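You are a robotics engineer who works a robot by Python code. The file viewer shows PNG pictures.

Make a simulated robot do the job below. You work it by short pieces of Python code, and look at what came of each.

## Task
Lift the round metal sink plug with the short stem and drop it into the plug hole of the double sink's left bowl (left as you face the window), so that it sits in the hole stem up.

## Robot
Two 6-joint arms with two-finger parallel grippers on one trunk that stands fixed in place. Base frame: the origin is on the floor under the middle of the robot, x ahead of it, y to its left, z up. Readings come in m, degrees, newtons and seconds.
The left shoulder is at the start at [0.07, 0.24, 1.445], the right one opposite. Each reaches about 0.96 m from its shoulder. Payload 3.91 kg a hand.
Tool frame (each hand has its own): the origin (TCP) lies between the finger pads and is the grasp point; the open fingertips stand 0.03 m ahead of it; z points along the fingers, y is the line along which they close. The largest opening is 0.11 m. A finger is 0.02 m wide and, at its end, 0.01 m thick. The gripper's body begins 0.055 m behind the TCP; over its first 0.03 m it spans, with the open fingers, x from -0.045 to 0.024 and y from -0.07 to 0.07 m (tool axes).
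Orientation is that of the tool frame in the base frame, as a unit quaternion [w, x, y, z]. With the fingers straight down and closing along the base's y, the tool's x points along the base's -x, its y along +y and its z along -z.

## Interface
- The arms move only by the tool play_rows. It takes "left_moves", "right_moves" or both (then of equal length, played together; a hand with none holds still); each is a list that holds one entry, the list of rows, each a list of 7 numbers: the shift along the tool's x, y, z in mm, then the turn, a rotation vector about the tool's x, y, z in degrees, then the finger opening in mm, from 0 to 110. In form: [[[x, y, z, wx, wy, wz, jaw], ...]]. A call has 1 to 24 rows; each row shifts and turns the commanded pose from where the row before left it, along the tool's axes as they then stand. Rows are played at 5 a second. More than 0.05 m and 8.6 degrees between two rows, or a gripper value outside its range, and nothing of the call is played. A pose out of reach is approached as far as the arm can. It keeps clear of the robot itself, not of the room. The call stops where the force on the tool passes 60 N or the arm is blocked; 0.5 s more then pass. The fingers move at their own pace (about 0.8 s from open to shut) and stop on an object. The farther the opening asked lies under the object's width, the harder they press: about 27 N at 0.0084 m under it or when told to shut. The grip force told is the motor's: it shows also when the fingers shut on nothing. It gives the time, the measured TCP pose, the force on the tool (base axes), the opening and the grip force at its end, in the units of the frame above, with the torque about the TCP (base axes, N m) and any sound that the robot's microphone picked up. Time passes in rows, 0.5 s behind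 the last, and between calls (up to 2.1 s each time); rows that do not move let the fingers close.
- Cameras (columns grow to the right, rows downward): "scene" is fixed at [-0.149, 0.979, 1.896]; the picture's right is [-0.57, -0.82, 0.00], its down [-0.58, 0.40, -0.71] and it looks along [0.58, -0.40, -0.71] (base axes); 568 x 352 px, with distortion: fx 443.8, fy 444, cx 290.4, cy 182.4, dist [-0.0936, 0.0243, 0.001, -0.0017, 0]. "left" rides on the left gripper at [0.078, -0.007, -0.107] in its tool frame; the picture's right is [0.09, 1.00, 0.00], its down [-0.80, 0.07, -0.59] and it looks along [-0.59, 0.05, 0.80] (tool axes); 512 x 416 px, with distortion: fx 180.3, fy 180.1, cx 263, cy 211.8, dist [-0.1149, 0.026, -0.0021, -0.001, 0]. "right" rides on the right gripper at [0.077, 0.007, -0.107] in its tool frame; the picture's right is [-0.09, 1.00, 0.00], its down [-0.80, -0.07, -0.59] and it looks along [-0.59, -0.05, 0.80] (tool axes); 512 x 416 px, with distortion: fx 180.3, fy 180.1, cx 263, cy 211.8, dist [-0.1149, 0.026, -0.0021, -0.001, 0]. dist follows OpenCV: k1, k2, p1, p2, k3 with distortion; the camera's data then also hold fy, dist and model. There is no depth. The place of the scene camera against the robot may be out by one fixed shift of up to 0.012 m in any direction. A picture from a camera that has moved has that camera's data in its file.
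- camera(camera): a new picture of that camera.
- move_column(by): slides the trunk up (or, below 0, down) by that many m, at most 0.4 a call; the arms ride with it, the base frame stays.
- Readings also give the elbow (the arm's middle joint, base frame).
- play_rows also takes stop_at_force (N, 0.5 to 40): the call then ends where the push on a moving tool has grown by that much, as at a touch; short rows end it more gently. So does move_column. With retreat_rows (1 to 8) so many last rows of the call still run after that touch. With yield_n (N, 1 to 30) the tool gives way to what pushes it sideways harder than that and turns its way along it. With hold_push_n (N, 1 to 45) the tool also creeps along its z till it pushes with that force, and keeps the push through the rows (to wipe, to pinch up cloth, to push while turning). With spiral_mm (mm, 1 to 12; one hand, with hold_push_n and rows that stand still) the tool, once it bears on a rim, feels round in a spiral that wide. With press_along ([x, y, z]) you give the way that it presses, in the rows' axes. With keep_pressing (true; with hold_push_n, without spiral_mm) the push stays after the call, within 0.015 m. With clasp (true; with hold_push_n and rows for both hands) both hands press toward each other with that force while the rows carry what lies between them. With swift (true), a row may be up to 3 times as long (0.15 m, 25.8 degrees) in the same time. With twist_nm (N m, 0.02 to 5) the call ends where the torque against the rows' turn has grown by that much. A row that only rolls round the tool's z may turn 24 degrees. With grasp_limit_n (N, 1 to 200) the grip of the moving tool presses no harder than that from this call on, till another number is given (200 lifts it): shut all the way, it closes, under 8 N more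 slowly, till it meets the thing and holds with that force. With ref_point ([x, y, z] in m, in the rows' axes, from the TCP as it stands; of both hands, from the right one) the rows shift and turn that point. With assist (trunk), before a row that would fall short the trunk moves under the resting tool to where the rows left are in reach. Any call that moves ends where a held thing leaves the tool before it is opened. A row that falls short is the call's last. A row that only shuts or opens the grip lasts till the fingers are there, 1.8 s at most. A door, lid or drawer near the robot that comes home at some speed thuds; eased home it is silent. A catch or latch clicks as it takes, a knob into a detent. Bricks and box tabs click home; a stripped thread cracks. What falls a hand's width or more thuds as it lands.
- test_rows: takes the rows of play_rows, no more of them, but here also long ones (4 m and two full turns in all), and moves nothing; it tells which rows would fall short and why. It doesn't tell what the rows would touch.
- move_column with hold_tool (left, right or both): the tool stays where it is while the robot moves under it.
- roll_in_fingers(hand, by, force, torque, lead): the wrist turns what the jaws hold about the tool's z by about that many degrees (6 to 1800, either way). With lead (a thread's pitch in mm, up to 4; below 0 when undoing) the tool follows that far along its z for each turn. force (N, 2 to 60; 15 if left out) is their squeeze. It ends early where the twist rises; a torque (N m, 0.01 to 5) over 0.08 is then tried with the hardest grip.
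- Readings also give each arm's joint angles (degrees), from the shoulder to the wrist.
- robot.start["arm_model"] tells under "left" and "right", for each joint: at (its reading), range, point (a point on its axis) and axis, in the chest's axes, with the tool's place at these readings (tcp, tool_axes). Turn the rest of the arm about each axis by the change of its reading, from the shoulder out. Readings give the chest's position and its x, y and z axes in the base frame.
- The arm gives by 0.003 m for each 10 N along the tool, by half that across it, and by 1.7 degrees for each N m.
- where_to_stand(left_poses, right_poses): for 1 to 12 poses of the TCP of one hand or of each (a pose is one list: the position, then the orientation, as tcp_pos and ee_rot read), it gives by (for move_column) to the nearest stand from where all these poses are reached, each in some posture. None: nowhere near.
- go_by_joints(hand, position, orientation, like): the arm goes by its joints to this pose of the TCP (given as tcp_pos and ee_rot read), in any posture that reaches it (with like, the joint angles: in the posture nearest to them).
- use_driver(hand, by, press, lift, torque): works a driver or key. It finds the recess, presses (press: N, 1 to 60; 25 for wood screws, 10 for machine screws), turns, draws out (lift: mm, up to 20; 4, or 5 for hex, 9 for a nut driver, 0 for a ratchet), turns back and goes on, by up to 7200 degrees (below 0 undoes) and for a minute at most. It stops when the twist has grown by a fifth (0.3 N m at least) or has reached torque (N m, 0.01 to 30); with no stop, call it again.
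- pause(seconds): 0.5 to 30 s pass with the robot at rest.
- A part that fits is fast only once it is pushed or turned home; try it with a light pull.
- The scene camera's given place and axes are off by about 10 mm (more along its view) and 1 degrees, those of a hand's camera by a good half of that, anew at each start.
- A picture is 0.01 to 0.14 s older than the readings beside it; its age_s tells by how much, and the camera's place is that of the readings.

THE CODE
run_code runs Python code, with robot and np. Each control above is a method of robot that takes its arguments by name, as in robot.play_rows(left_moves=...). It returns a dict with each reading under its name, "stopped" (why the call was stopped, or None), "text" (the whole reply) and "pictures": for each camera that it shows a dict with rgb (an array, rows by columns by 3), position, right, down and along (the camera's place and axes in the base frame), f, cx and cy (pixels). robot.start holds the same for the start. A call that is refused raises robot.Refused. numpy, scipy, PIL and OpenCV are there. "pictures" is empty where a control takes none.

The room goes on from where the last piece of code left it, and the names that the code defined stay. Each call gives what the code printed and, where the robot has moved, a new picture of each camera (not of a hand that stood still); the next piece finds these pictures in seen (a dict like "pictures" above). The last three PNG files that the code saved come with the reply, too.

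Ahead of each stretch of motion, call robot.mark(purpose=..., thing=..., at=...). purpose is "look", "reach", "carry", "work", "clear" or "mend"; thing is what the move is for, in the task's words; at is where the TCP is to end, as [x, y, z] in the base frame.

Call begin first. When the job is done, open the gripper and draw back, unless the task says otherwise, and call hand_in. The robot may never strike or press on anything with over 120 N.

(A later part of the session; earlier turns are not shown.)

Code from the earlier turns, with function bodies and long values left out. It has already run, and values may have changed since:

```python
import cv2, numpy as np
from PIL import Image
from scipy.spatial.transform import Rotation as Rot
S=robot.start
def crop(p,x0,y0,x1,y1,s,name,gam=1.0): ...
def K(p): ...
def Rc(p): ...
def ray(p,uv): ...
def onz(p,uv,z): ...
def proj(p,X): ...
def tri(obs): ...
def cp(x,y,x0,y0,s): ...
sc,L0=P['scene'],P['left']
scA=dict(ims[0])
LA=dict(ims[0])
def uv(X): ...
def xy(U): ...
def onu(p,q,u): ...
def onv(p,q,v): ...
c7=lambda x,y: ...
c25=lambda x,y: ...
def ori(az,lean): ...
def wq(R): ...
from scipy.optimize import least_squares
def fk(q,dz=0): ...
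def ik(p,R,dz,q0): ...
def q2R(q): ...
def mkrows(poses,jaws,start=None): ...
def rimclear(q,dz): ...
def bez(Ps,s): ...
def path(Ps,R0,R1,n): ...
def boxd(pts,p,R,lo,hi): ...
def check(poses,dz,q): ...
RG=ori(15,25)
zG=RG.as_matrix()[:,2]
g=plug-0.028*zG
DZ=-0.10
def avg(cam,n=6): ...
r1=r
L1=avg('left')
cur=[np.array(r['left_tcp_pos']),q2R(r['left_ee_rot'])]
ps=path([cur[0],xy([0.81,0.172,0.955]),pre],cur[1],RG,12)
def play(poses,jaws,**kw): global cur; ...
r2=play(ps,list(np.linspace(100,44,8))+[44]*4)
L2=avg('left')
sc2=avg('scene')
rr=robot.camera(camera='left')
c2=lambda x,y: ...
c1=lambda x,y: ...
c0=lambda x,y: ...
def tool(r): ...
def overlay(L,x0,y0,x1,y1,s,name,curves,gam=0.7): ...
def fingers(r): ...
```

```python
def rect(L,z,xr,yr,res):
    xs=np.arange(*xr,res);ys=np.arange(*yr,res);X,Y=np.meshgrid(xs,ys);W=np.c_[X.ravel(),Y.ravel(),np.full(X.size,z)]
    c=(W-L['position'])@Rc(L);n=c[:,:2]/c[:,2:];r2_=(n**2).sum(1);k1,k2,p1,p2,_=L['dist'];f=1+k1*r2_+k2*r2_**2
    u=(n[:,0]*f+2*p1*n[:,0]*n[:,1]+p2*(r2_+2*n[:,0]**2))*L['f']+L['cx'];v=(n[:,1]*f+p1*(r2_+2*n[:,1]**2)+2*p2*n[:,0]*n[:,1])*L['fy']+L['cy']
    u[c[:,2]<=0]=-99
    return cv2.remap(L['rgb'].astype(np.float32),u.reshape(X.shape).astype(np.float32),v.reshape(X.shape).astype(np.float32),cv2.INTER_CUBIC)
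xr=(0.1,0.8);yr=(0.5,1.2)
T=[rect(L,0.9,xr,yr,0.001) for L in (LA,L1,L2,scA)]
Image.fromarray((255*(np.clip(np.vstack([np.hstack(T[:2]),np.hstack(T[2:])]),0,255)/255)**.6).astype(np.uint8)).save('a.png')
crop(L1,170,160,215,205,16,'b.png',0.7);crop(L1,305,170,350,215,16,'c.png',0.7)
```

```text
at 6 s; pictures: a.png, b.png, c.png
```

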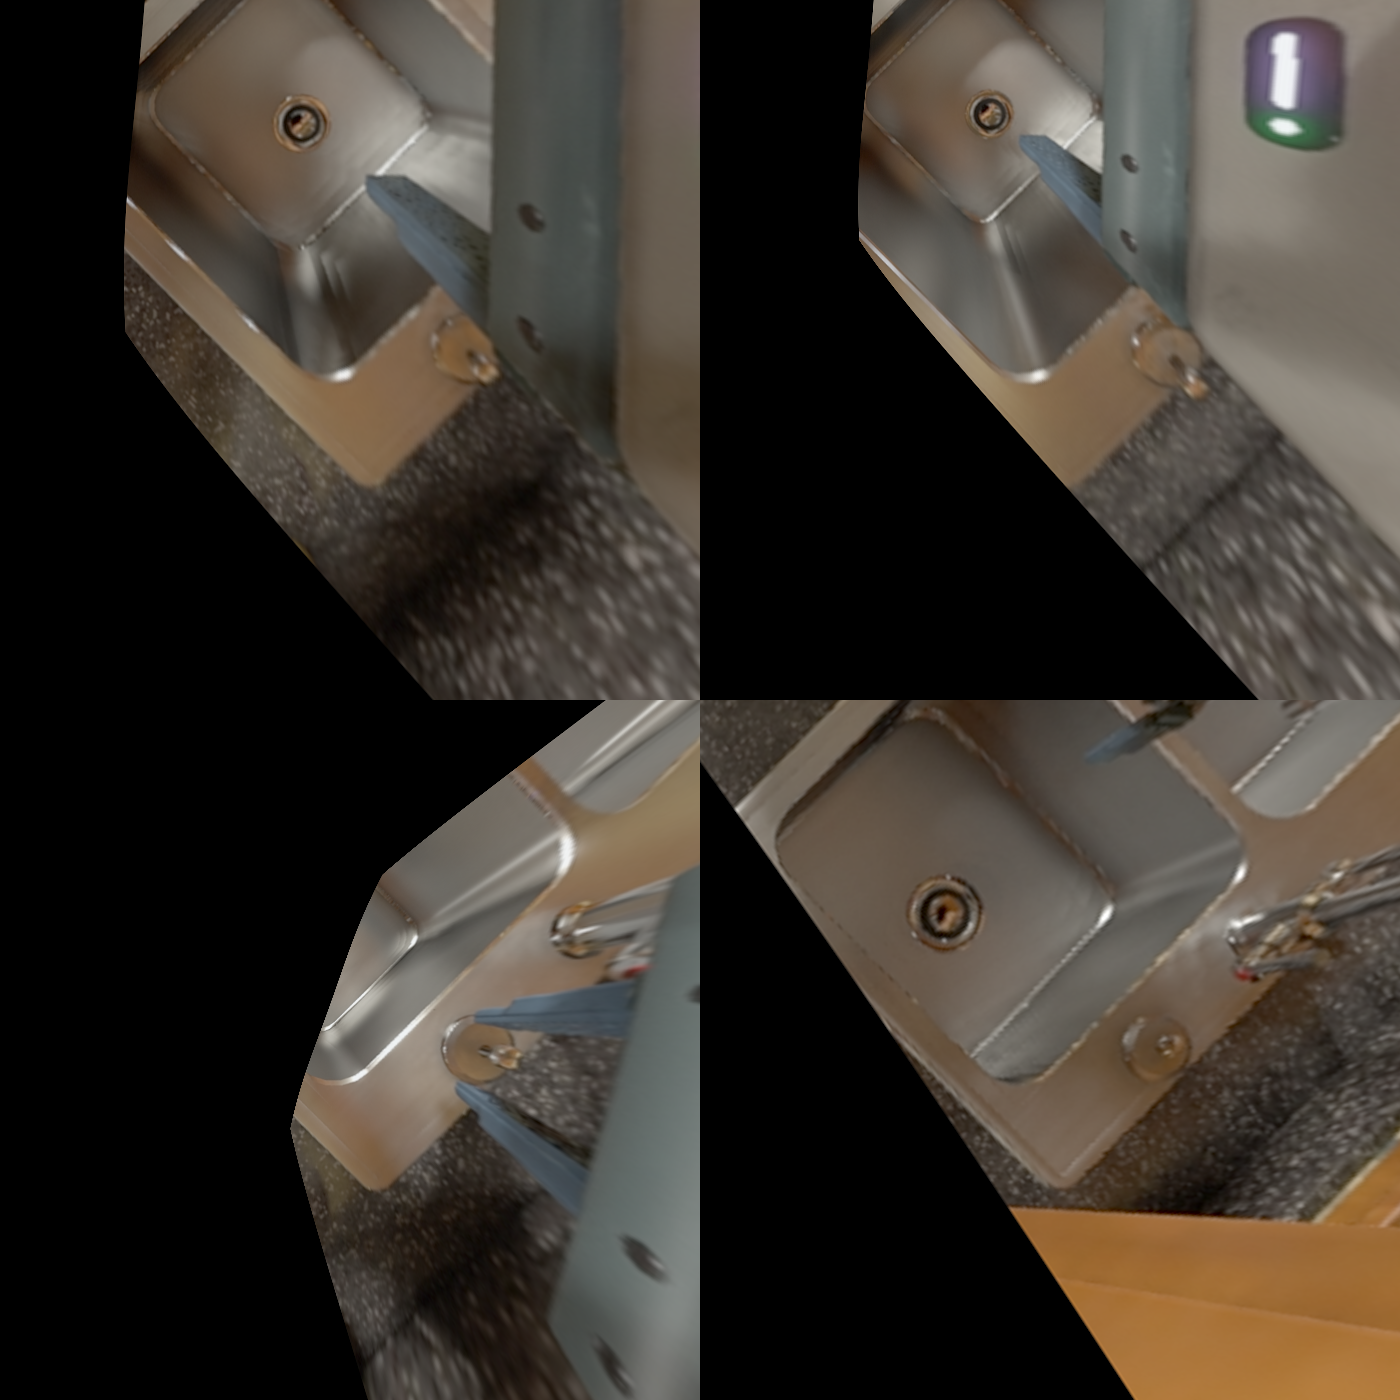

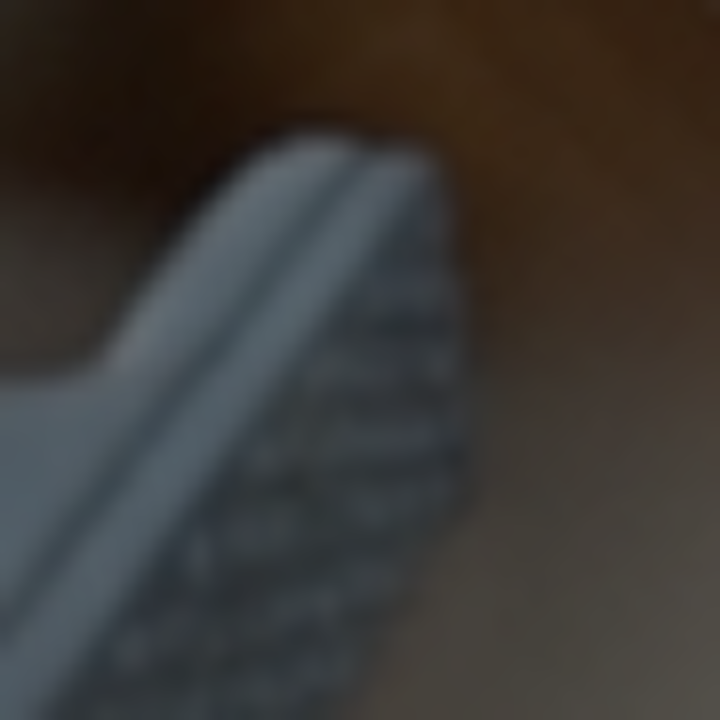

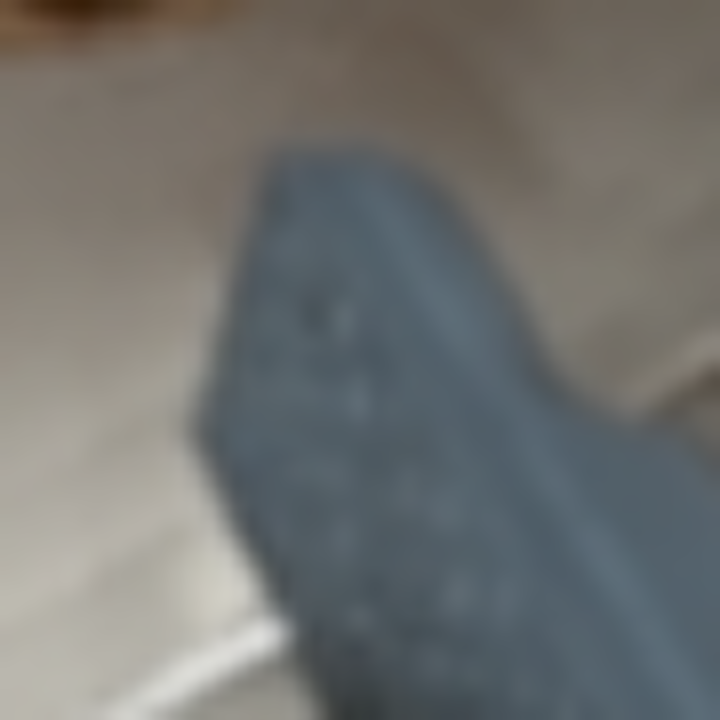

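```python
views={'L0':LA,'L1':L1,'L2':L2,'sc':scA}
xr=(0.0,1.0);yr=(0.0,1.2);res=0.001
def hp(im):
    g_=np.log(np.clip(im.mean(2),0,255)+10);return cv2.GaussianBlur(g_,(0,0),1.3)-cv2.GaussianBlur(g_,(0,0),5)
H={k:hp(rect(L,0.9,xr,yr,res)).astype(np.float32) for k,L in views.items()}
tracks=[]
cand=[xy([u,v,0.9]) for u in (1.062,1.09) for v in np.arange(0.15,0.5,0.035)]+[xy([u,v,0.9]) for u in np.arange(0.7,1.05,0.035) for v in (0.415,0.45)]+[xy([0.47,v,0.9]) for v in np.arange(-0.3,0.3,0.04)]
for X in cand:
    i,j=int(round(X[0]/res)),int(round(X[1]/res));h=18;s=14
    t=H['L0'][j-h:j+h+1,i-h:i+h+1];X=np.array([i*res,j*res,0.9]);u0=proj(LA,X)[0]
    if not(20<u0[0]<492 and 20<u0[1]<300):continue
    ob=[('L0',u0)]
    for k in ('L1','L2','sc'):
        uu=proj(views[k],X)[0];hh,ww=views[k]['rgb'].shape[:2]
        if not(15<uu[0]<ww-15 and 15<uu[1]<hh-8):continue
        m=cv2.matchTemplate(H[k][j-h-s:j+h+s+1,i-h-s:i+h+s+1],t,cv2.TM_CCOEFF_NORMED);b,a=np.unravel_index(m.argmax(),m.shape)
        if m.max()>0.55 and 0<a<2*s and 0<b<2*s:
            da=.5*(m[b,a-1]-m[b,a+1])/(m[b,a-1]-2*m[b,a]+m[b,a+1]);db=.5*(m[b-1,a]-m[b+1,a])/(m[b-1,a]-2*m[b,a]+m[b+1,a])
            ob.append((k,proj(views[k],X+[(a+da-s)*res,(b+db-s)*res,0])[0]))
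    if len(ob)>1: tracks.append((X,ob))
print(len(tracks),{k:sum(any(o[0]==k for o in t[1]) for t in tracks) for k in views})
# nominal camera in tool
p_,R_=tool(r2);Rct=np.array([[0.0886,0.996,0.0],[-0.8025,0.0715,-0.5925],[-0.5905,0.0525,0.8055]]).T;Rct=Rot.from_matrix(Rct).as_matrix();pct=np.array([0.078,-0.007,-0.107])
def corr(L,x):
    L=dict(L);R=Rc(L);L['position']=L['position']+R@x[:3];R=R@Rot.from_rotvec(x[3:6]).as_matrix();L['right'],L['down'],L['along']=R.T;return L
LT=dict(L2);LT['position']=pct;LT['right'],LT['down'],LT['along']=Rct.T
fing=[([.01,-.055,.03],cp(445,148,170,160,16)),([-.01,-.055,.03],cp(480,490,170,160,16)),([.01,.055,.03],cp(268,140,305,170,16)),([-.01,.055,.03],cp(190,435,305,170,16)),([.01,-.022,.03],c2(316,435)),([.01,.022,.03],c2(671,462))]
plugobs={'foot':[('L2',c2(459,513)),('L1',c1(382,410)),('L0',c0(408,408))],'top':[('L2',c2(455,598)),('L1',c1(465,515)),('L0',c0(460,505)),('sc',cp(372,330,155,250,16))]}
drainobs=[('L0',cp(362,364,272,110,12)),('L1',cp(374,370,280,122,12)),('sc',cp(406,384,240,285,16))]
def resid(x):
    V={k:corr(L,x[6:12] if k=='sc' else x[:6]) for k,L in views.items()}
    for n,k in enumerate(('L0','L1','L2')): V[k]=corr(V[k],x[20+6*n:26+6*n])
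    out=[x[:3]/.004,x[3:6]/.008,x[6:9]/.008,x[9:12]/.014,x[20:38]/np.tile([.0006]*3+[.0015]*3,3)]
    T=corr(LT,x[:6])
    for X,u in fing: out.append((proj(T,np.array(X))[0]-u)/0.8)
    for n,z in (('foot',x[15]),('top',x[16])):
        for k,u in plugobs[n]: out.append((proj(V[k],np.array([x[13],x[14],z]))[0]-u)/0.8)
    for k,u in drainobs: out.append((proj(V[k],x[17:20])[0]-u)/0.4)
    for n,(X,ob) in enumerate(tracks):
        for k,u in ob: out.append((proj(V[k],np.r_[x[38+2*n:40+2*n],x[12]])[0]-u)/0.35)
    return np.concatenate(out)
x0=np.r_[np.zeros(12),0.9,0.56,0.845,0.91,0.925,0.44,0.664,0.712,np.zeros(18),np.concatenate([t[0][:2] for t in tracks])]
sol=least_squares(resid,x0,loss='soft_l1',f_scale=1.5,x_scale=0.001,max_nfev=60);x=sol.x;sd=np.sqrt(np.diag(np.linalg.inv(sol.jac.T@sol.jac)))
print('hand',x[:6],'scene',x[6:12]);print('counter z',x[12],'plug',x[13:17],'drain',x[17:20]);print(sd[:20]);print(np.round(sol.fun[30:62],1),np.sqrt(np.mean(sol.fun[62:]**2)))
XC=x[:6].copy();XS=x[6:12].copy()
```

```text
16 {'L0': 16, 'L1': 9, 'L2': 11, 'sc': 7}
hand [ 0.0027  0.007  -0.0052 -0.0017  0.0015  0.0096] scene [-0.0012 -0.0044 -0.0083  0.0073 -0.0047  0.0094]
counter z 0.907128016530898 plug [0.5693 0.8505 0.9188 0.9351] drain [0.4449 0.67   0.7323]
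[0.0006 0.0009 0.001  0.0048 0.0029 0.003  0.0072 0.0075 0.0066 0.0061
 0.0056 0.0085 0.0015 0.0017 0.0012 0.0017 0.0016 0.0023 0.0019 0.0063]
[-0.4  0.7  0.2 -0.9  0.4  0.1 -0.4  0.7  0.3 -0.  -0.1 -0.3  0.1  0.5
 -0.1 -0.6 -0.5  0.2 -0.1 -0.3  0.1  0.2  0.5 -0.5 -0.1 -0.5  0.  -0.1
  0.   0.4  0.2  0.2] 0.20612637190773886
at 6 s; pictures: none, as the robot has not moved
```

```python
def circ(c,r,z=None,R=None):
    a=np.linspace(0,2*np.pi,60);P_=np.c_[r*np.cos(a),r*np.sin(a),0*a]
    if R is not None: P_=R.apply(P_)
    return P_+[c[0],c[1],c[2] if z is None else z]
C2,C1,C0,CS=corr(L2,XC),corr(L1,XC),corr(LA,XC),corr(scA,XS)
pc=x[13:15]
cs=[(circ(pc,0.034,0.911),(0,255,0)),(circ(pc,0.005,0.919),(0,255,255)),(circ(pc,0.009,0.935),(255,255,0))]
overlay(C2,222,150,292,210,14,'a.png',cs+fingers(r2));overlay(C1,385,238,435,283,16,'b.png',cs);overlay(CS,155,250,205,300,16,'c.png',cs)
red,e=tri([(CS,c7(207,815)),(C2,c2(8,768))]);print('red',uv(red),e,'plug',uv([*pc,0.92]))
print(onu(CS,c7(172,672),uv(red)[0]))
lev=np.array([[red[0],red[1],z] for z in np.linspace(red[2]-.01,1.06,12)])
tip=np.array([*pc,0.9245])+0.002*np.array([np.cos(.26),np.sin(.26),0]);g=tip-0.03*zG
check([(g,RG),(g+[0,0,0.03],RG)],DZ,r2['left_joint angles'])
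print(robot.test_rows(left_moves=[mkrows([(g,RG),(g+[0,0,0.03],RG)],[44]*2,start=tool(r2))])['text'])
```

```text
red [0.9968 0.1145 0.9535] [np.float64(0.0013366086026714468), np.float64(0.0013366086026713186)] plug [1.004  0.1988 0.92  ]
[0.9968 0.1139 1.0368]
[0.995 0.204 0.952] e0.0 [ 37.  54.  32.  53. -64. -32.] arm-spout 0.159 body-lever 0.035 body-spout 0.073 rim 0.244
[0.995 0.204 0.982] e0.0 [ 36.  56.  37.  54. -67. -29.] arm-spout 0.159 body-lever 0.035 body-spout 0.073 rim 0.259
every row is in reach
at 6 s; pictures: scene, a.png, b.png, c.png
```

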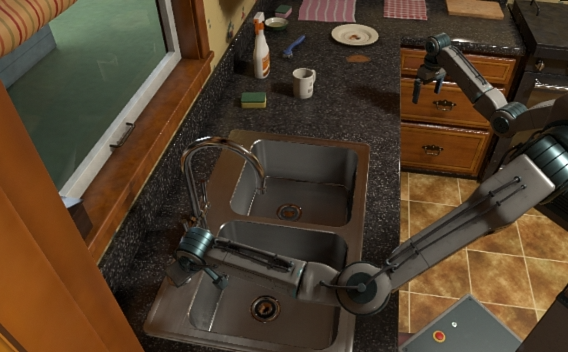

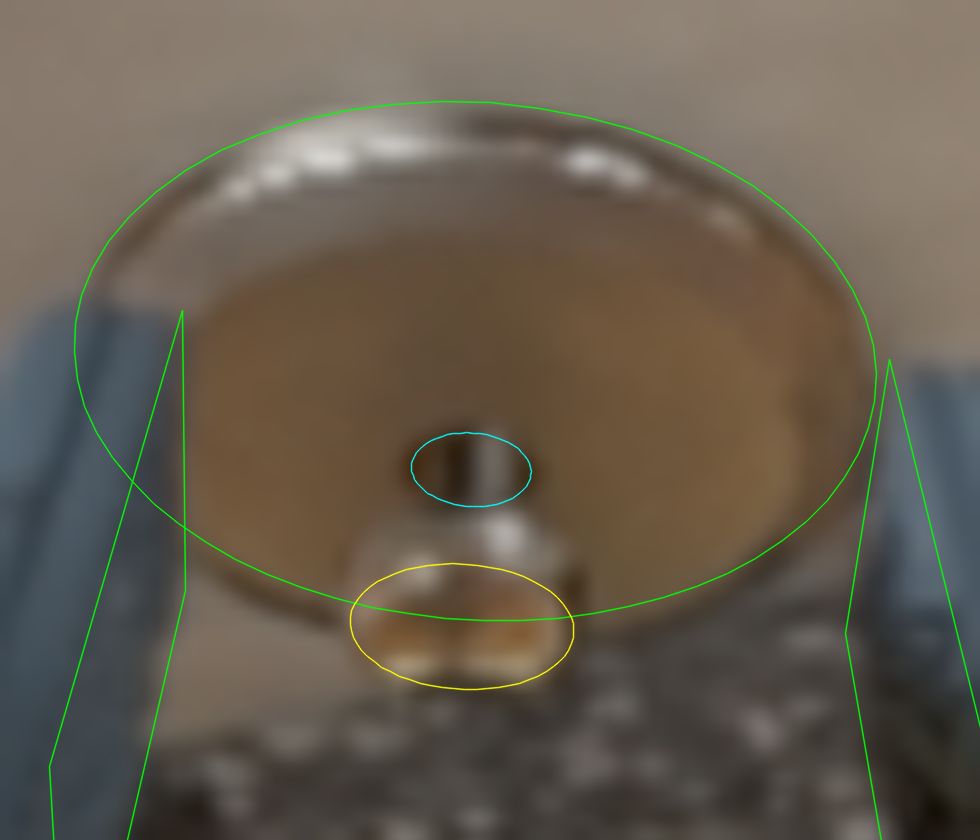

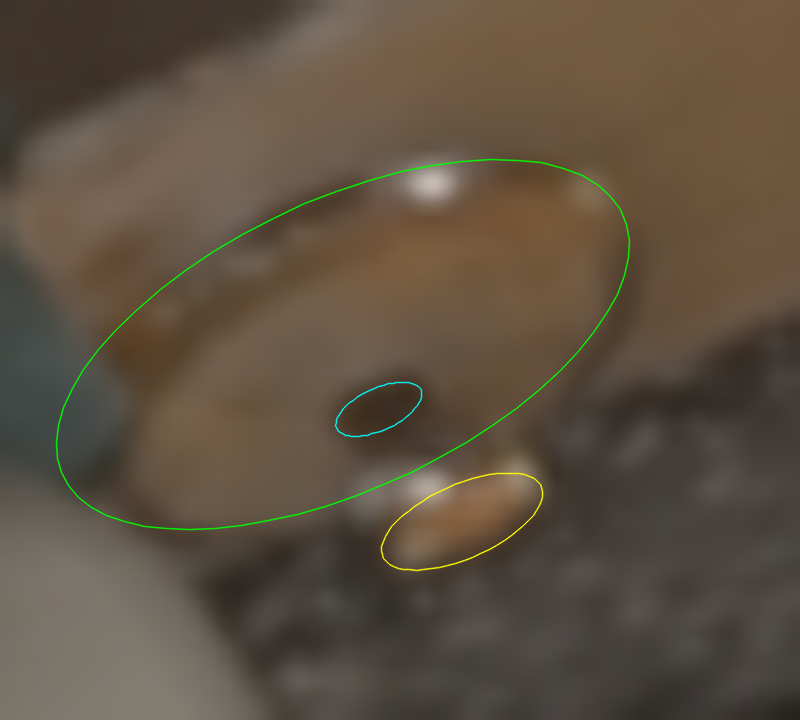

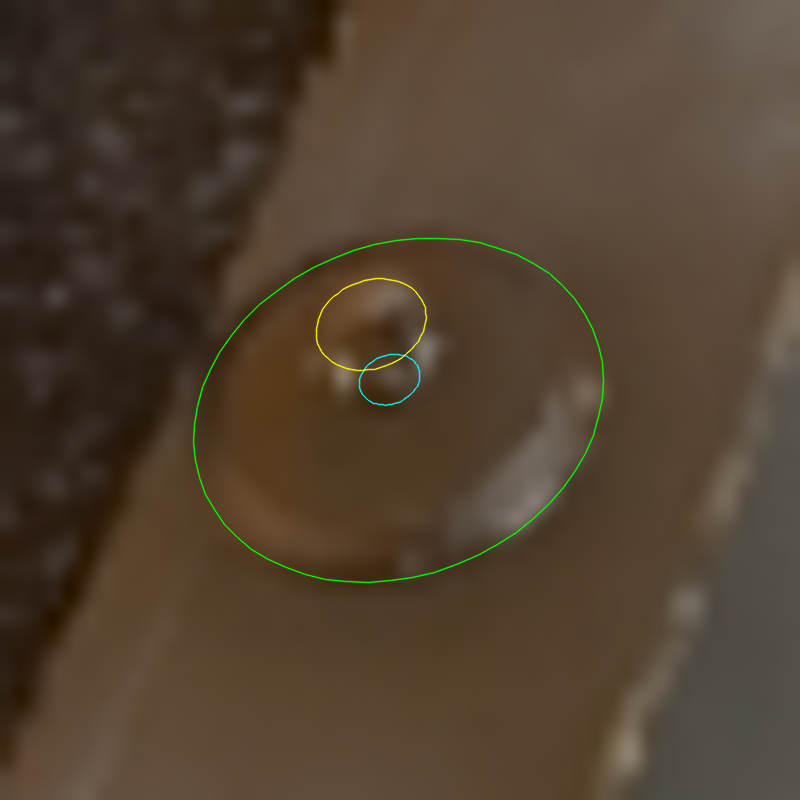

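```python
def campose(L):
    R=Rot.from_matrix(Rc(L)@Rct.T);return L['position']-R.apply(pct),R
print(campose(L2)[0],np.degrees((campose(L2)[1]*RG.inv()).as_rotvec()))
cur=[campose(L2)[0],RG]
knob=np.array([*pc,0.932]);g=knob+0.007*zG-0.03*zG
robot.mark(purpose='reach',thing='sink plug',at=[float(a) for a in g])
ps=path([cur[0],g-0.018*zG,g],RG,RG,6)
r3=play(ps,[40,36,34,34,34,34])
L3=avg('left');C3=corr(L3,XC);print(campose(L3)[0])
cs=[(circ(pc,0.033,0.912),(0,255,0)),(circ(pc,0.005,0.919),(0,255,255)),(circ(pc,0.009,0.935),(255,255,0))]
overlay(C3,212,135,308,225,11,'a.png',cs+fingers(r3));crop(L3,212,135,308,225,11,'b.png',0.7)
```

```text
[0.5182 0.8408 0.9766] [ 0.2189  0.0123 -0.2424]
t: 7.1
left_tcp_pos: [0.5599, 0.8459, 0.9528]
left_ee_rot: [0.212, -0.126, 0.969, 0.028]
left_contact_force: [0.7, -0.7, 0.6]
left_ft_torque: [-0.03, 0.0, 0.01]
left_width: 0.0339
left_grip_force: 0.1
left_joint angles: [34.9, 54.9, 0.0, 35.5, 54.4, -65.0, -30.1]
left_elbow: [0.2194, 0.576, 1.1658]
left joints allow a turn about the tool's z of: [140.0, -200.0]
trunk travel left (down, up): [-0.84, 0.1]
chest position: [0.0052, 0.0024, 1.3435]
chest axes: [[1.0, 0.0, -0.0035], [0.0, 1.0, -0.0019], [0.0035, 0.0019, 1.0]]
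cmd [0.5599 0.848  0.9528] err deg [-0.0338  0.3139 -0.172 ]
[0.5599 0.8471 0.9532]
at 7 s; pictures: scene, left, a.png, b.png
```

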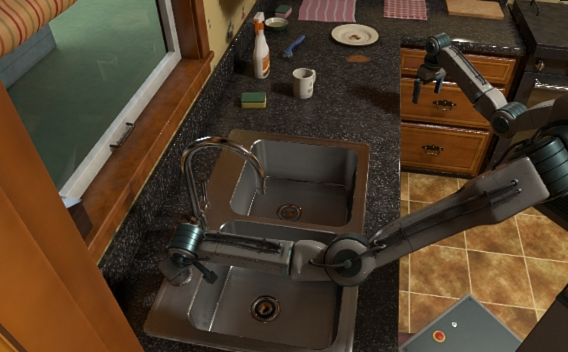

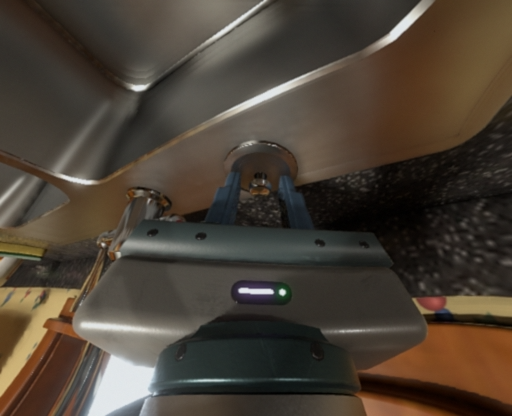

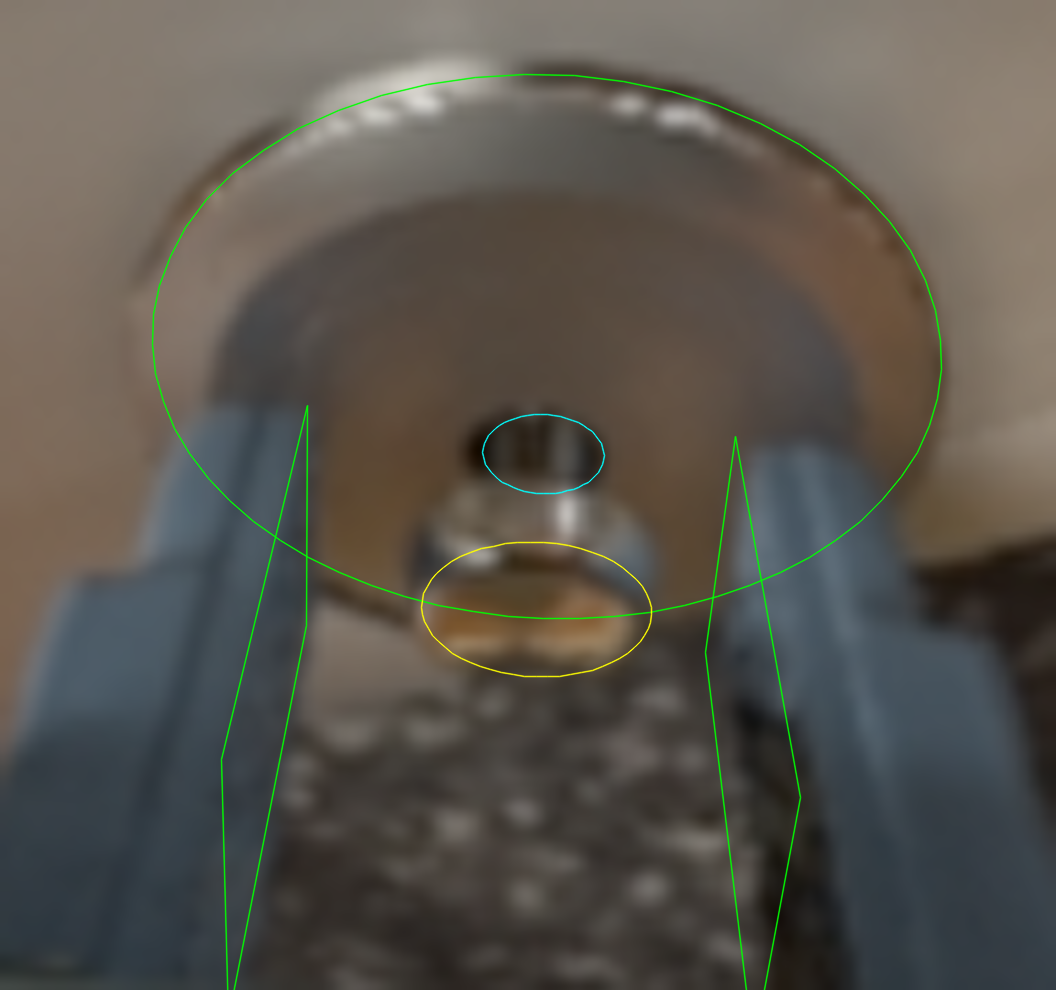

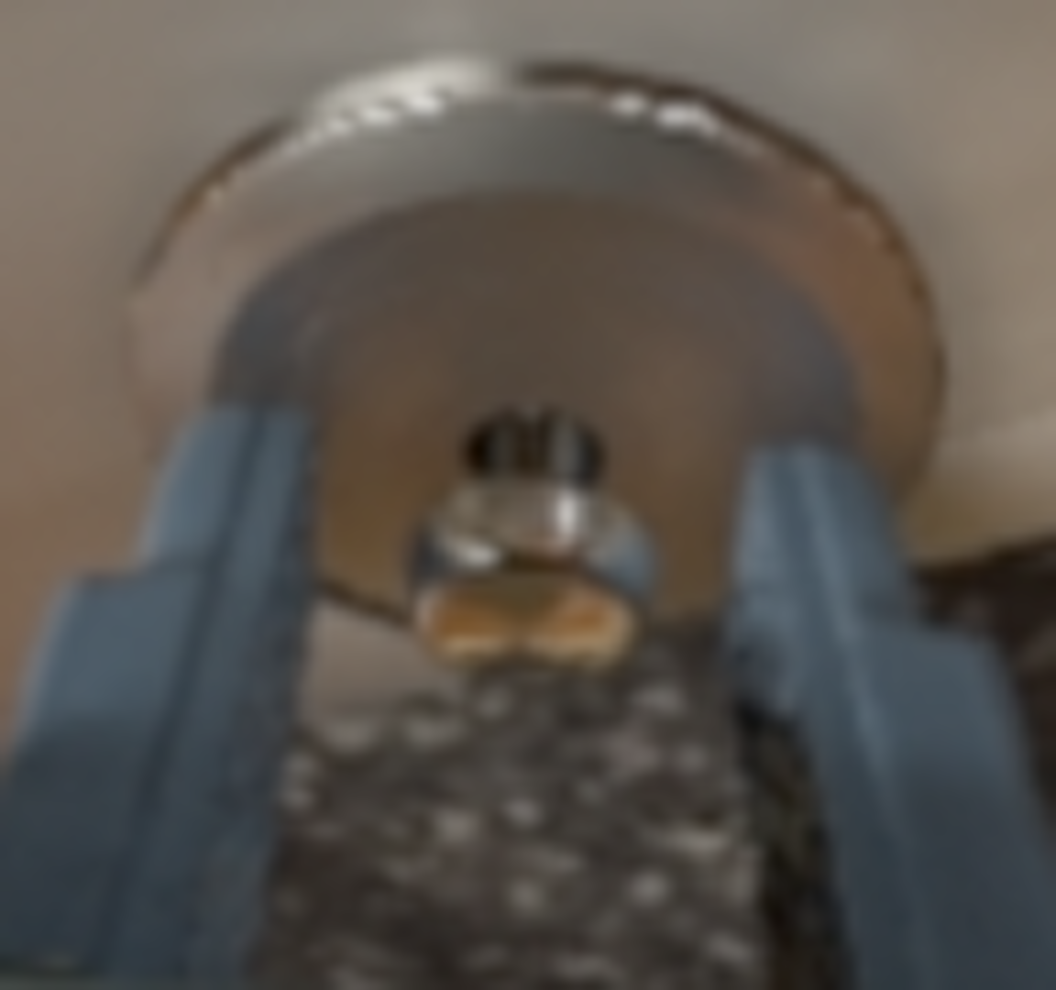

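```python
g=g+[0,0,-0.0013]
robot.mark(purpose='reach',thing='sink plug',at=[float(a) for a in g])
r4=play([(g,RG),(g,RG)],[26,0])
L4=avg('left');C4=corr(L4,XC);print(campose(L4)[0])
overlay(C4,212,135,308,225,11,'a.png',cs)
# planned carry
dr=x[17:20].copy()
off=g-np.array([*pc,0.910])
d=dr+off
pre2=d+[0,0,0.035]
ps=path([g,g+[0,0,0.05],xy([0.90,0.175,1.0]),xy([0.76,0.15,0.97]),pre2+[0,0,0.07],pre2],RG,RG,20)
q=check(ps+[(d,RG)],DZ,r4['left_joint angles'])
print([np.round(uv(p-off),3) for p,_ in ps])
print(robot.test_rows(left_moves=[mkrows(ps+[(d-[0,0,.02],RG)],[0]*21)])['text'])
print('bowl front',uv(onz(C0,c25(550,165),0.909)),'left',uv(onz(C0,c25(1020,170),0.909)),'right',uv(onz(C0,c25(560,495),0.909)),'back',uv(onz(C0,c25(980,490),0.909)))
```

```text
t: 8.2
left_tcp_pos: [0.5602, 0.8457, 0.951]
left_ee_rot: [0.214, -0.125, 0.968, 0.03]
left_contact_force: [0.6, 0.8, -0.2]
left_ft_torque: [-0.03, 0.0, 0.03]
left_width: 0.0197
left_grip_force: 27.0
left_joint angles: [33.9, 55.0, 0.0, 36.5, 54.7, -64.5, -29.5]
left_elbow: [0.2204, 0.5733, 1.1598]
left joints allow a turn about the tool's z of: [140.0, -200.0]
trunk travel left (down, up): [-0.84, 0.1]
chest position: [0.0051, 0.0024, 1.3435]
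chest axes: [[1.0, 0.0, -0.0033], [0.0, 1.0, -0.0019], [0.0033, 0.0019, 1.0]]
cmd [0.5599 0.848  0.9515] err deg [ 0.2451  0.1    -0.2258]
[0.5608 0.8466 0.9513]
[0.995 0.204 0.956] e0.0 [ 37.  54.  33.  53. -65. -31.] arm-spout 0.158 body-lever 0.035 body-spout 0.073 rim 0.248
[0.994 0.203 0.962] e0.0 [ 36.  55.  35.  54. -65. -30.] arm-spout 0.158 body-lever 0.035 body-spout 0.072 rim 0.253
[0.989 0.202 0.969] e0.0 [ 33.  56.  39.  55. -66. -28.] arm-spout 0.157 body-lever 0.036 body-spout 0.071 rim 0.252
[0.981 0.2   0.976] e0.0 [ 30.  57.  43.  57. -67. -25.] arm-spout 0.156 body-lever 0.040 body-spout 0.071 rim 0.251
[0.968 0.196 0.981] e0.0 [ 25.  59.  50.  59. -67. -20.] arm-spout 0.155 body-lever 0.048 body-spout 0.071 rim 0.251
[0.951 0.192 0.984] e0.0 [ 19.  61.  56.  62. -66. -15.] arm-spout 0.156 body-lever 0.061 body-spout 0.076 rim 0.255
[0.929 0.187 0.985] e0.0 [ 11.  64.  64.  66. -64.  -9.] arm-spout 0.160 body-lever 0.078 body-spout 0.088 rim 0.265
[0.904 0.181 0.982] e0.0 [  3.  67.  71.  69. -61.  -3.] arm-spout 0.159 body-lever 0.096 body-spout 0.089 rim 0.272
[0.877 0.175 0.975] e0.0 [ -5.  71.  77.  72. -55.   3.] arm-spout 0.146 body-lever 0.117 body-spout 0.071 rim 0.274
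[0.852 0.171 0.964] e0.0 [-14.  75.  82.  73. -50.   9.] arm-spout 0.137 body-lever 0.136 body-spout 0.057 rim 0.270
[0.829 0.167 0.95 ] e0.0 [-20.  77.  86.  72. -45.  15.] arm-spout 0.136 body-lever 0.154 body-spout 0.056 rim 0.260
[0.81  0.164 0.934] e0.0 [-24.  77.  89.  69. -42.  19.] arm-spout 0.142 body-lever 0.169 body-spout 0.069 rim 0.246
[0.796 0.162 0.915] e0.0 [-24.  75.  90.  66. -42.  20.] arm-spout 0.150 body-lever 0.180 body-spout 0.087 rim 0.231
[0.787 0.162 0.894] e0.0 [-23.  71.  89.  62. -43.  19.] arm-spout 0.160 body-lever 0.188 body-spout 0.107 rim 0.214
[0.782 0.162 0.874] e0.0 [-21.  67.  88.  60. -44.  17.] arm-spout 0.170 body-lever 0.193 body-spout 0.126 rim 0.196
[0.78  0.163 0.856] e0.0 [-19.  63.  86.  58. -45.  15.] arm-spout 0.179 body-lever 0.196 body-spout 0.143 rim 0.180
[0.779 0.163 0.839] e0.0 [-18.  60.  84.  57. -45.  13.] arm-spout 0.187 body-lever 0.199 body-spout 0.158 rim 0.165
[0.78  0.164 0.825] e0.0 [-16.  58.  82.  56. -45.  10.] arm-spout 0.194 body-lever 0.202 body-spout 0.171 rim 0.152
[0.78  0.164 0.815] e0.0 [-15.  56.  81.  55. -45.   9.] arm-spout 0.199 body-lever 0.204 body-spout 0.180 rim 0.142
[0.78  0.164 0.809] e0.0 [-15.  55.  80.  55. -45.   8.] arm-spout 0.203 body-lever 0.206 body-spout 0.186 rim 0.136
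[0.78  0.164 0.774] e0.0 [-11.  51.  74.  53. -44.   3.] arm-spout 0.225 body-lever 0.220 body-spout 0.212 rim 0.104
[array([1.004, 0.199, 0.914]), array([1.002, 0.198, 0.92 ]), array([0.998, 0.197, 0.927]), array([0.99 , 0.195, 0.934]), array([0.977, 0.191, 0.939]), array([0.959, 0.187, 0.943]), array([0.937, 0.182, 0.943]), array([0.912, 0.176, 0.94 ]), array([0.886, 0.171, 0.933]), array([0.86 , 0.166, 0.923]), array([0.837, 0.162, 0.909]), array([0.818, 0.159, 0.892]), array([0.805, 0.158, 0.873]), array([0.795, 0.157, 0.853]), array([0.79 , 0.157, 0.833]), array([0.788, 0.158, 0.814]), array([0.788, 0.159, 0.797]), array([0.788, 0.159, 0.784]), array([0.788, 0.159, 0.774]), array([0.788, 0.159, 0.767])]
every row is in reach
bowl front [0.5734 0.1313 0.909 ] left [0.7398 0.335  0.909 ] right [ 0.7228 -0.0199  0.909 ] back [0.941  0.2455 0.909 ]
at 8 s; pictures: scene, left, a.png
```

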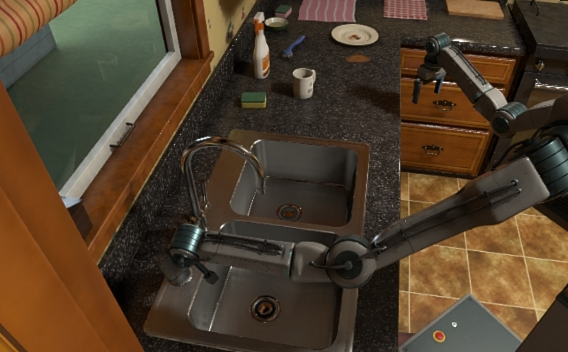

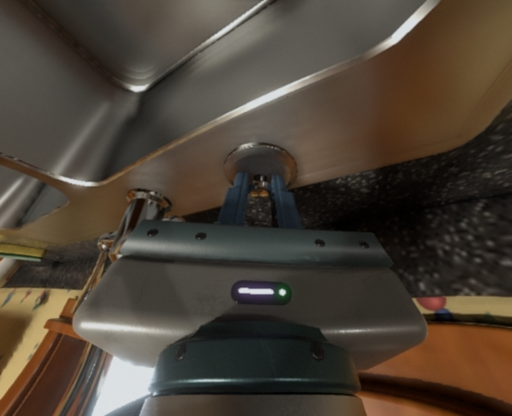

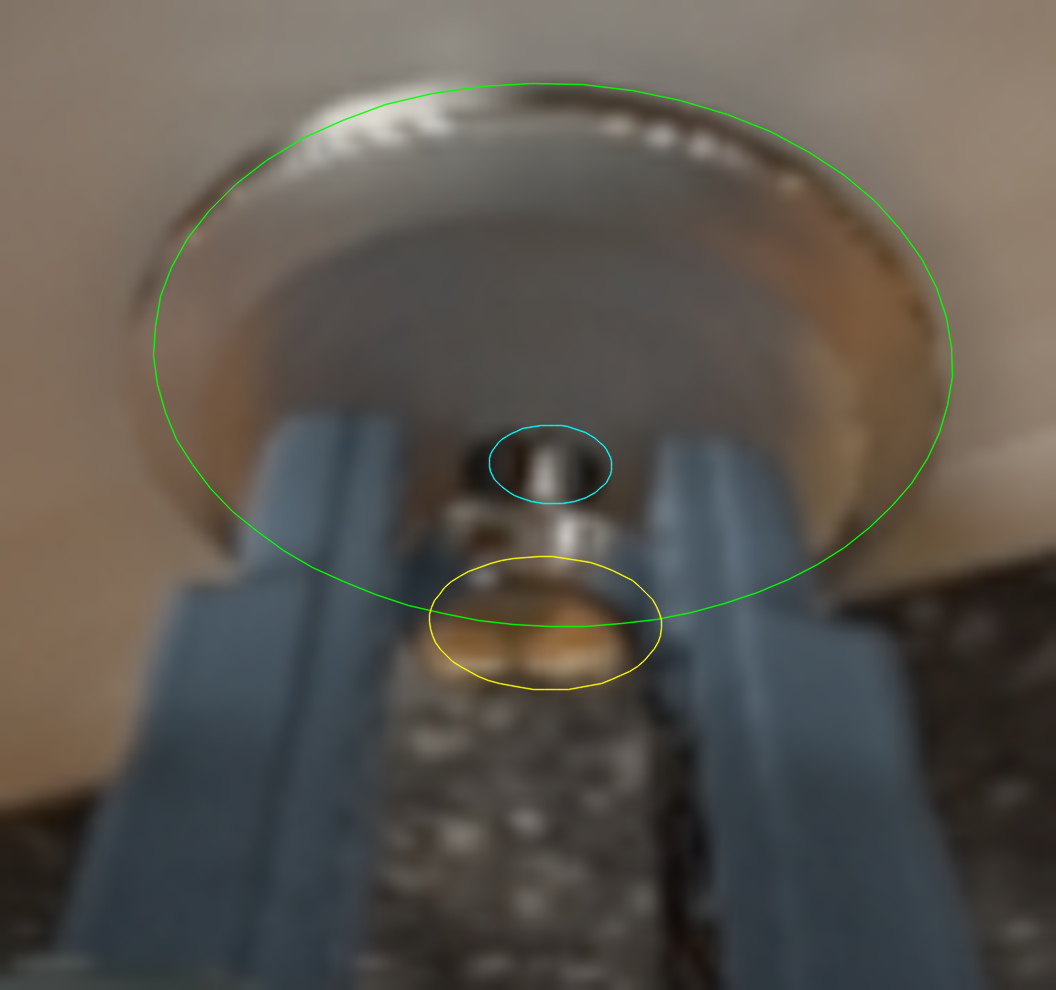

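```python
pre2=d+[0,0,0.055]
ps=path([g,g+[0,0,0.065],xy([0.92,0.185,1.01]),xy([0.76,0.14,0.96]),pre2+[0,0,0.06],pre2],RG,RG,18)
t=robot.test_rows(left_moves=[mkrows(ps,[0]*18)])['text'];print(t)
q=r4['left_joint angles'];qs=[]
for p,R in ps: q,e=ik(p,R,DZ,q);qs.append(q[1])
print(np.round(qs))
if 'every row' in t and max(qs)<83:
    robot.mark(purpose='carry',thing='sink plug',at=[float(a) for a in d])
    r5=play(ps,[0]*18)
    L5=avg('left');C5=corr(L5,XC);print(campose(L5)[0]);sc5=avg('scene')
    overlay(C5,205,85,325,215,8,'a.png',[(circ(dr,0.032),(0,255,0)),(circ(dr,0.047),(0,255,255))]);crop(L5,205,85,325,215,8,'b.png',0.7);crop(sc5,170,200,420,352,4,'c.png',0.7)
```

```text
every row is in reach
[54. 55. 56. 58. 60. 63. 66. 70. 74. 77. 77. 74. 71. 67. 64. 61. 60. 59.]
t: 12.4
left_tcp_pos: [0.4367, 0.6649, 0.8302]
left_ee_rot: [0.215, -0.127, 0.968, 0.027]
left_contact_force: [-0.2, -0.2, -0.8]
left_ft_torque: [-0.01, 0.0, -0.01]
left_width: 0.0197
left_grip_force: 27.3
left_joint angles: [-17.6, 59.3, 0.0, 84.0, 55.4, -44.7, 12.8]
left_elbow: [0.0244, 0.5935, 1.1395]
left joints allow a turn about the tool's z of: [180.0, -160.0]
trunk travel left (down, up): [-0.84, 0.1]
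chest position: [0.0029, 0.0023, 1.3447]
chest axes: [[1.0, 0.0, -0.0028], [0.0, 1.0, -0.0017], [0.0028, 0.0017, 1.0]]
cmd [0.4355 0.6675 0.8289] err deg [-0.1223 -0.0612 -0.0809]
[0.4366 0.6626 0.8293]
at 12 s; pictures: scene, left, a.png, b.png, c.png
```

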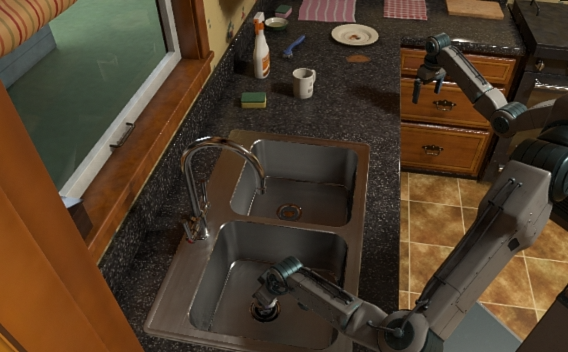

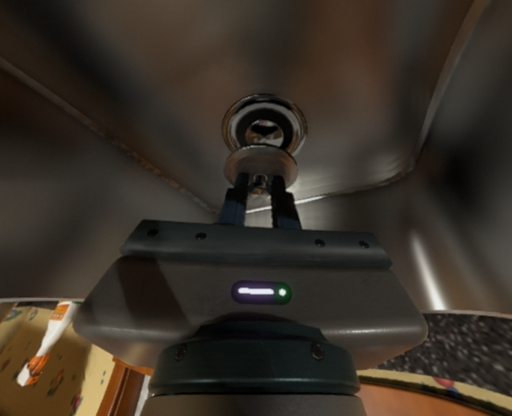

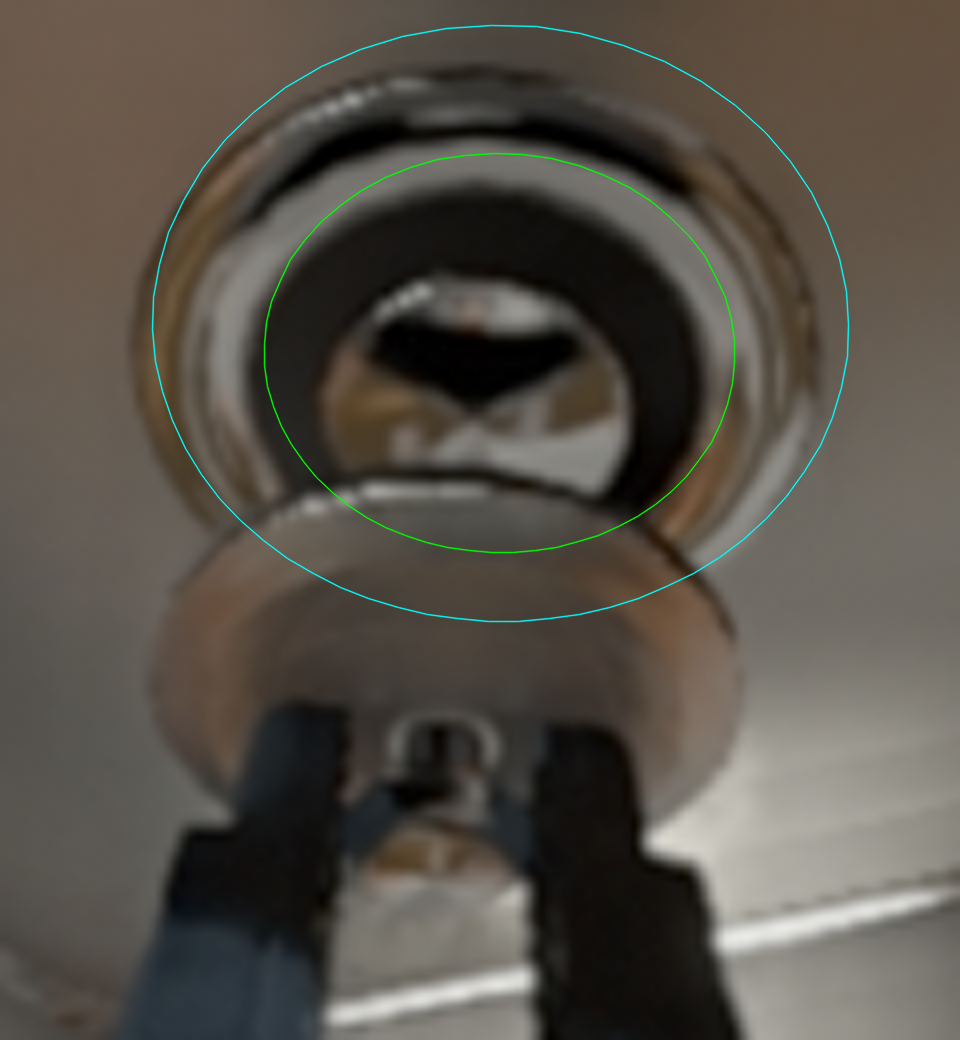

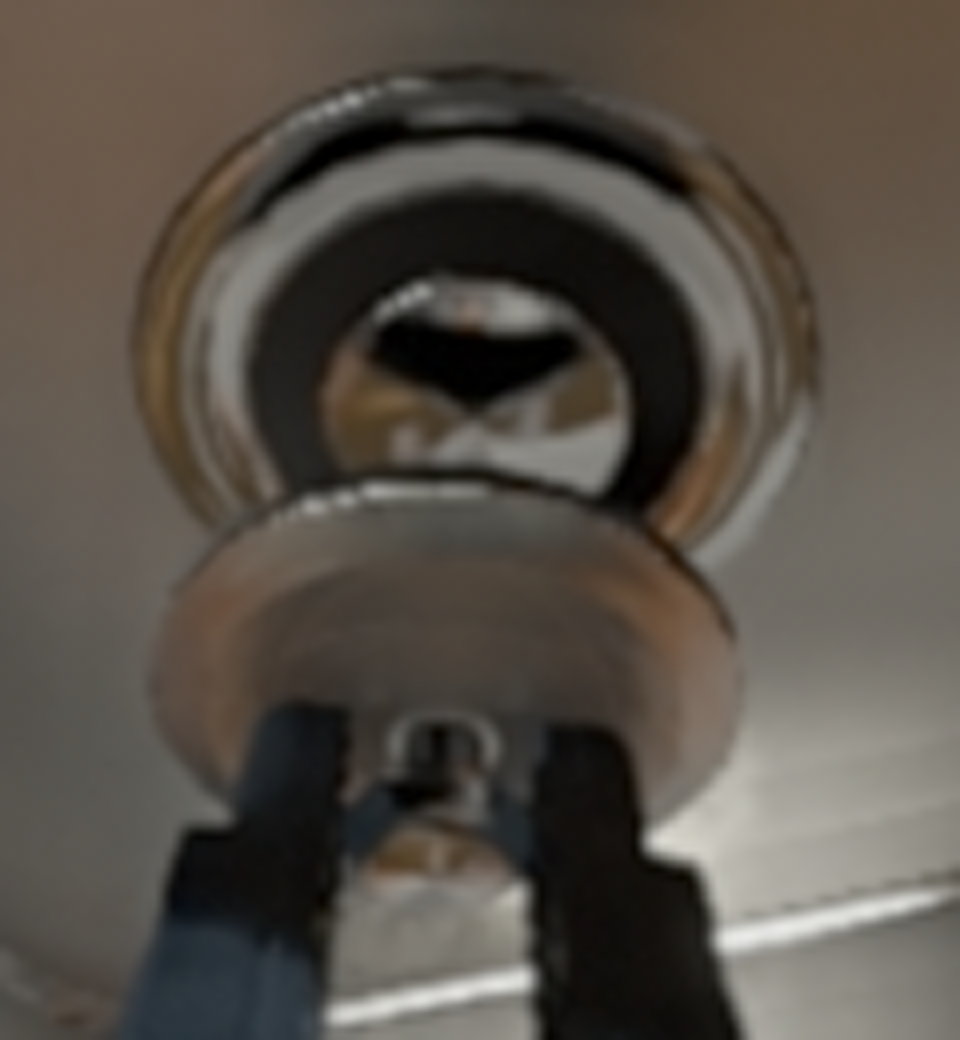

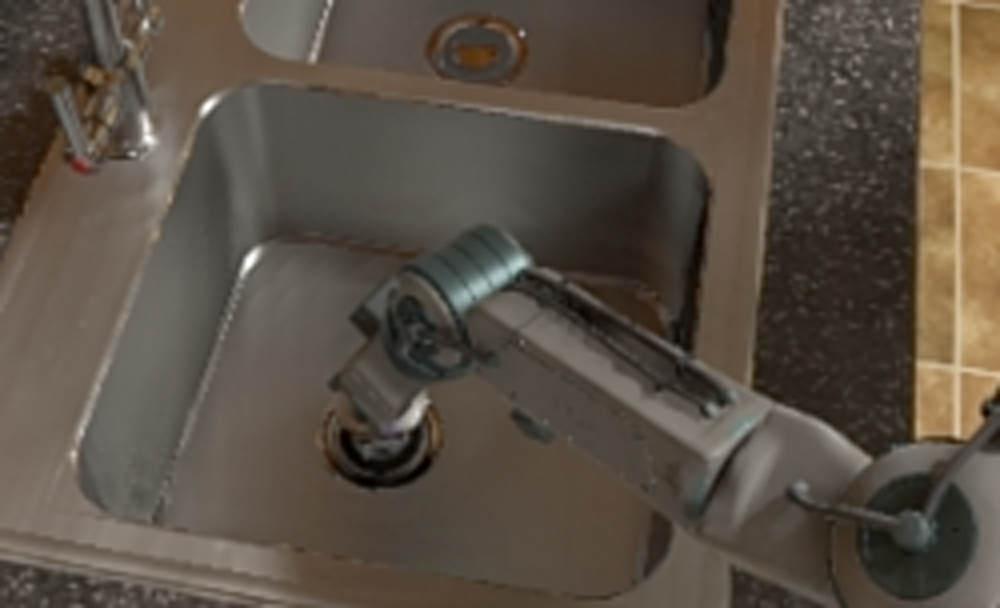

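```python
from scipy.ndimage import map_coordinates
def edge_pts(L,c,r,dr_,sign,angs,mode='grad'):
    G=np.log(L['rgb'].mean(2)+25);out=[]
    for a in angs:
        rs=np.linspace(r-dr_,r+dr_,61);U=proj(L,np.c_[c[0]+rs*np.cos(a),c[1]+rs*np.sin(a),np.full(61,c[2])])
        v=map_coordinates(G,[U[:,1],U[:,0]],order=3);gv=np.gradient(v)*sign if mode=='grad' else -v
        k=np.argmax(gv)
        if 2<k<58: out.append(U[k])
    return np.array(out)
c5=lambda x,y:cp(x,y,205,85,8)
c5c=onz(C5,c5(476,395),dr[2])
A=np.radians(np.arange(0,360,10))
E={'L0':edge_pts(C0,dr,0.031,0.005,1,A),'L1':edge_pts(C1,dr,0.031,0.005,1,A),'sc':edge_pts(CS,dr,0.031,0.005,1,A),'L5':edge_pts(C5,c5c,0.031,0.004,1,np.radians(np.arange(195-115,195+116,6)))}
CV={'L0':C0,'L1':C1,'sc':CS,'L5':C5}
def fitc(L,U,z):
    W=np.array([onz(L,u,z)[:2] for u in U]);s=least_squares(lambda c:(np.linalg.norm(W-c[:2],axis=1)-c[2])*1000,np.r_[W.mean(0),0.03],loss='soft_l1',f_scale=.5);return s.x,np.std(s.fun)
outer=[c5(*q) for q in [(210,528),(160,450),(135,370),(140,290),(180,205),(260,125),(380,75),(470,68),(560,78),(720,160),(790,245),(818,340),(818,420),(780,510),(720,570)]]
for z in (0.722,0.727,0.732,0.737,0.742):
    print(z,{k:np.round(fitc(CV[k],E[k],z)[0],4) for k in E},'outer',fitc(C5,outer,z))
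p5=campose(L5)[0]
rim5=[c5(*q) for q in [(200,790),(160,735),(147,680),(165,605),(215,542),(290,495),(370,472),(440,467),(520,474),(600,497),(680,552),(733,630),(742,700),(715,780),(665,830)]]
c4=lambda x,y:cp(x,y,212,135,11)
rim4=[c4(*q) for q in [(220,555),(150,460),(128,380),(135,305),(185,215),(270,145),(400,95),(540,85),(680,108),(820,180),(915,280),(945,390),(925,470),(860,560)]]
for z in (0.911,0.913,0.915):
    f4=fitc(C4,rim4,z);f5=fitc(C5,rim5,z+p5[2]-campose(L4)[0][2]);print(z,f4[0]-np.r_[campose(L4)[0][:2],0],f4[1],f5[0]-np.r_[p5[:2],0],f5[1])
crop(L4,212,135,308,225,11,'a.png',0.6);crop(L5,212,135,308,225,11,'b.png',0.6)
```

```text
0.722 {'L0': array([0.449 , 0.6717, 0.0301]), 'L1': array([0.4492, 0.674 , 0.0309]), 'sc': array([0.4511, 0.6677, 0.0304]), 'L5': array([0.4574, 0.6709, 0.0335])} outer (array([0.4586, 0.6716, 0.0504]), np.float64(0.47399572913065163))
0.727 {'L0': array([0.4478, 0.6705, 0.0298]), 'L1': array([0.4477, 0.6725, 0.0305]), 'sc': array([0.4486, 0.669 , 0.0302]), 'L5': array([0.4537, 0.6697, 0.0326])} outer (array([0.4548, 0.6704, 0.049 ]), np.float64(0.46057677534247676))
0.732 {'L0': array([0.4466, 0.6693, 0.0295]), 'L1': array([0.4462, 0.671 , 0.0301]), 'sc': array([0.446 , 0.6703, 0.0301]), 'L5': array([0.45  , 0.6685, 0.0316])} outer (array([0.4511, 0.6692, 0.0476]), np.float64(0.44717782994623956))
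0.737 {'L0': array([0.4454, 0.6681, 0.0292]), 'L1': array([0.4446, 0.6695, 0.0297]), 'sc': array([0.4435, 0.6717, 0.03  ]), 'L5': array([0.4463, 0.6674, 0.0307])} outer (array([0.4474, 0.668 , 0.0462]), np.float64(0.43379900205052885))
0.742 {'L0': array([0.4442, 0.667 , 0.0289]), 'L1': array([0.4431, 0.668 , 0.0293]), 'sc': array([0.441 , 0.673 , 0.0299]), 'L5': array([0.4426, 0.6662, 0.0298])} outer (array([0.4436, 0.6668, 0.0448]), np.float64(0.4204400880846556))
0.911 [0.0123 0.0036 0.0349] 0.5387811812259743 [0.0132 0.0039 0.0355] 0.5358108516819706
0.913 [0.01   0.0029 0.0343] 0.5286831396578796 [0.011  0.0032 0.0348] 0.526292742232312
0.915 [0.0078 0.0022 0.0337] 0.5186064769384315 [0.0088 0.0026 0.0342] 0.516774919930587
at 12 s; pictures: a.png, b.png
```

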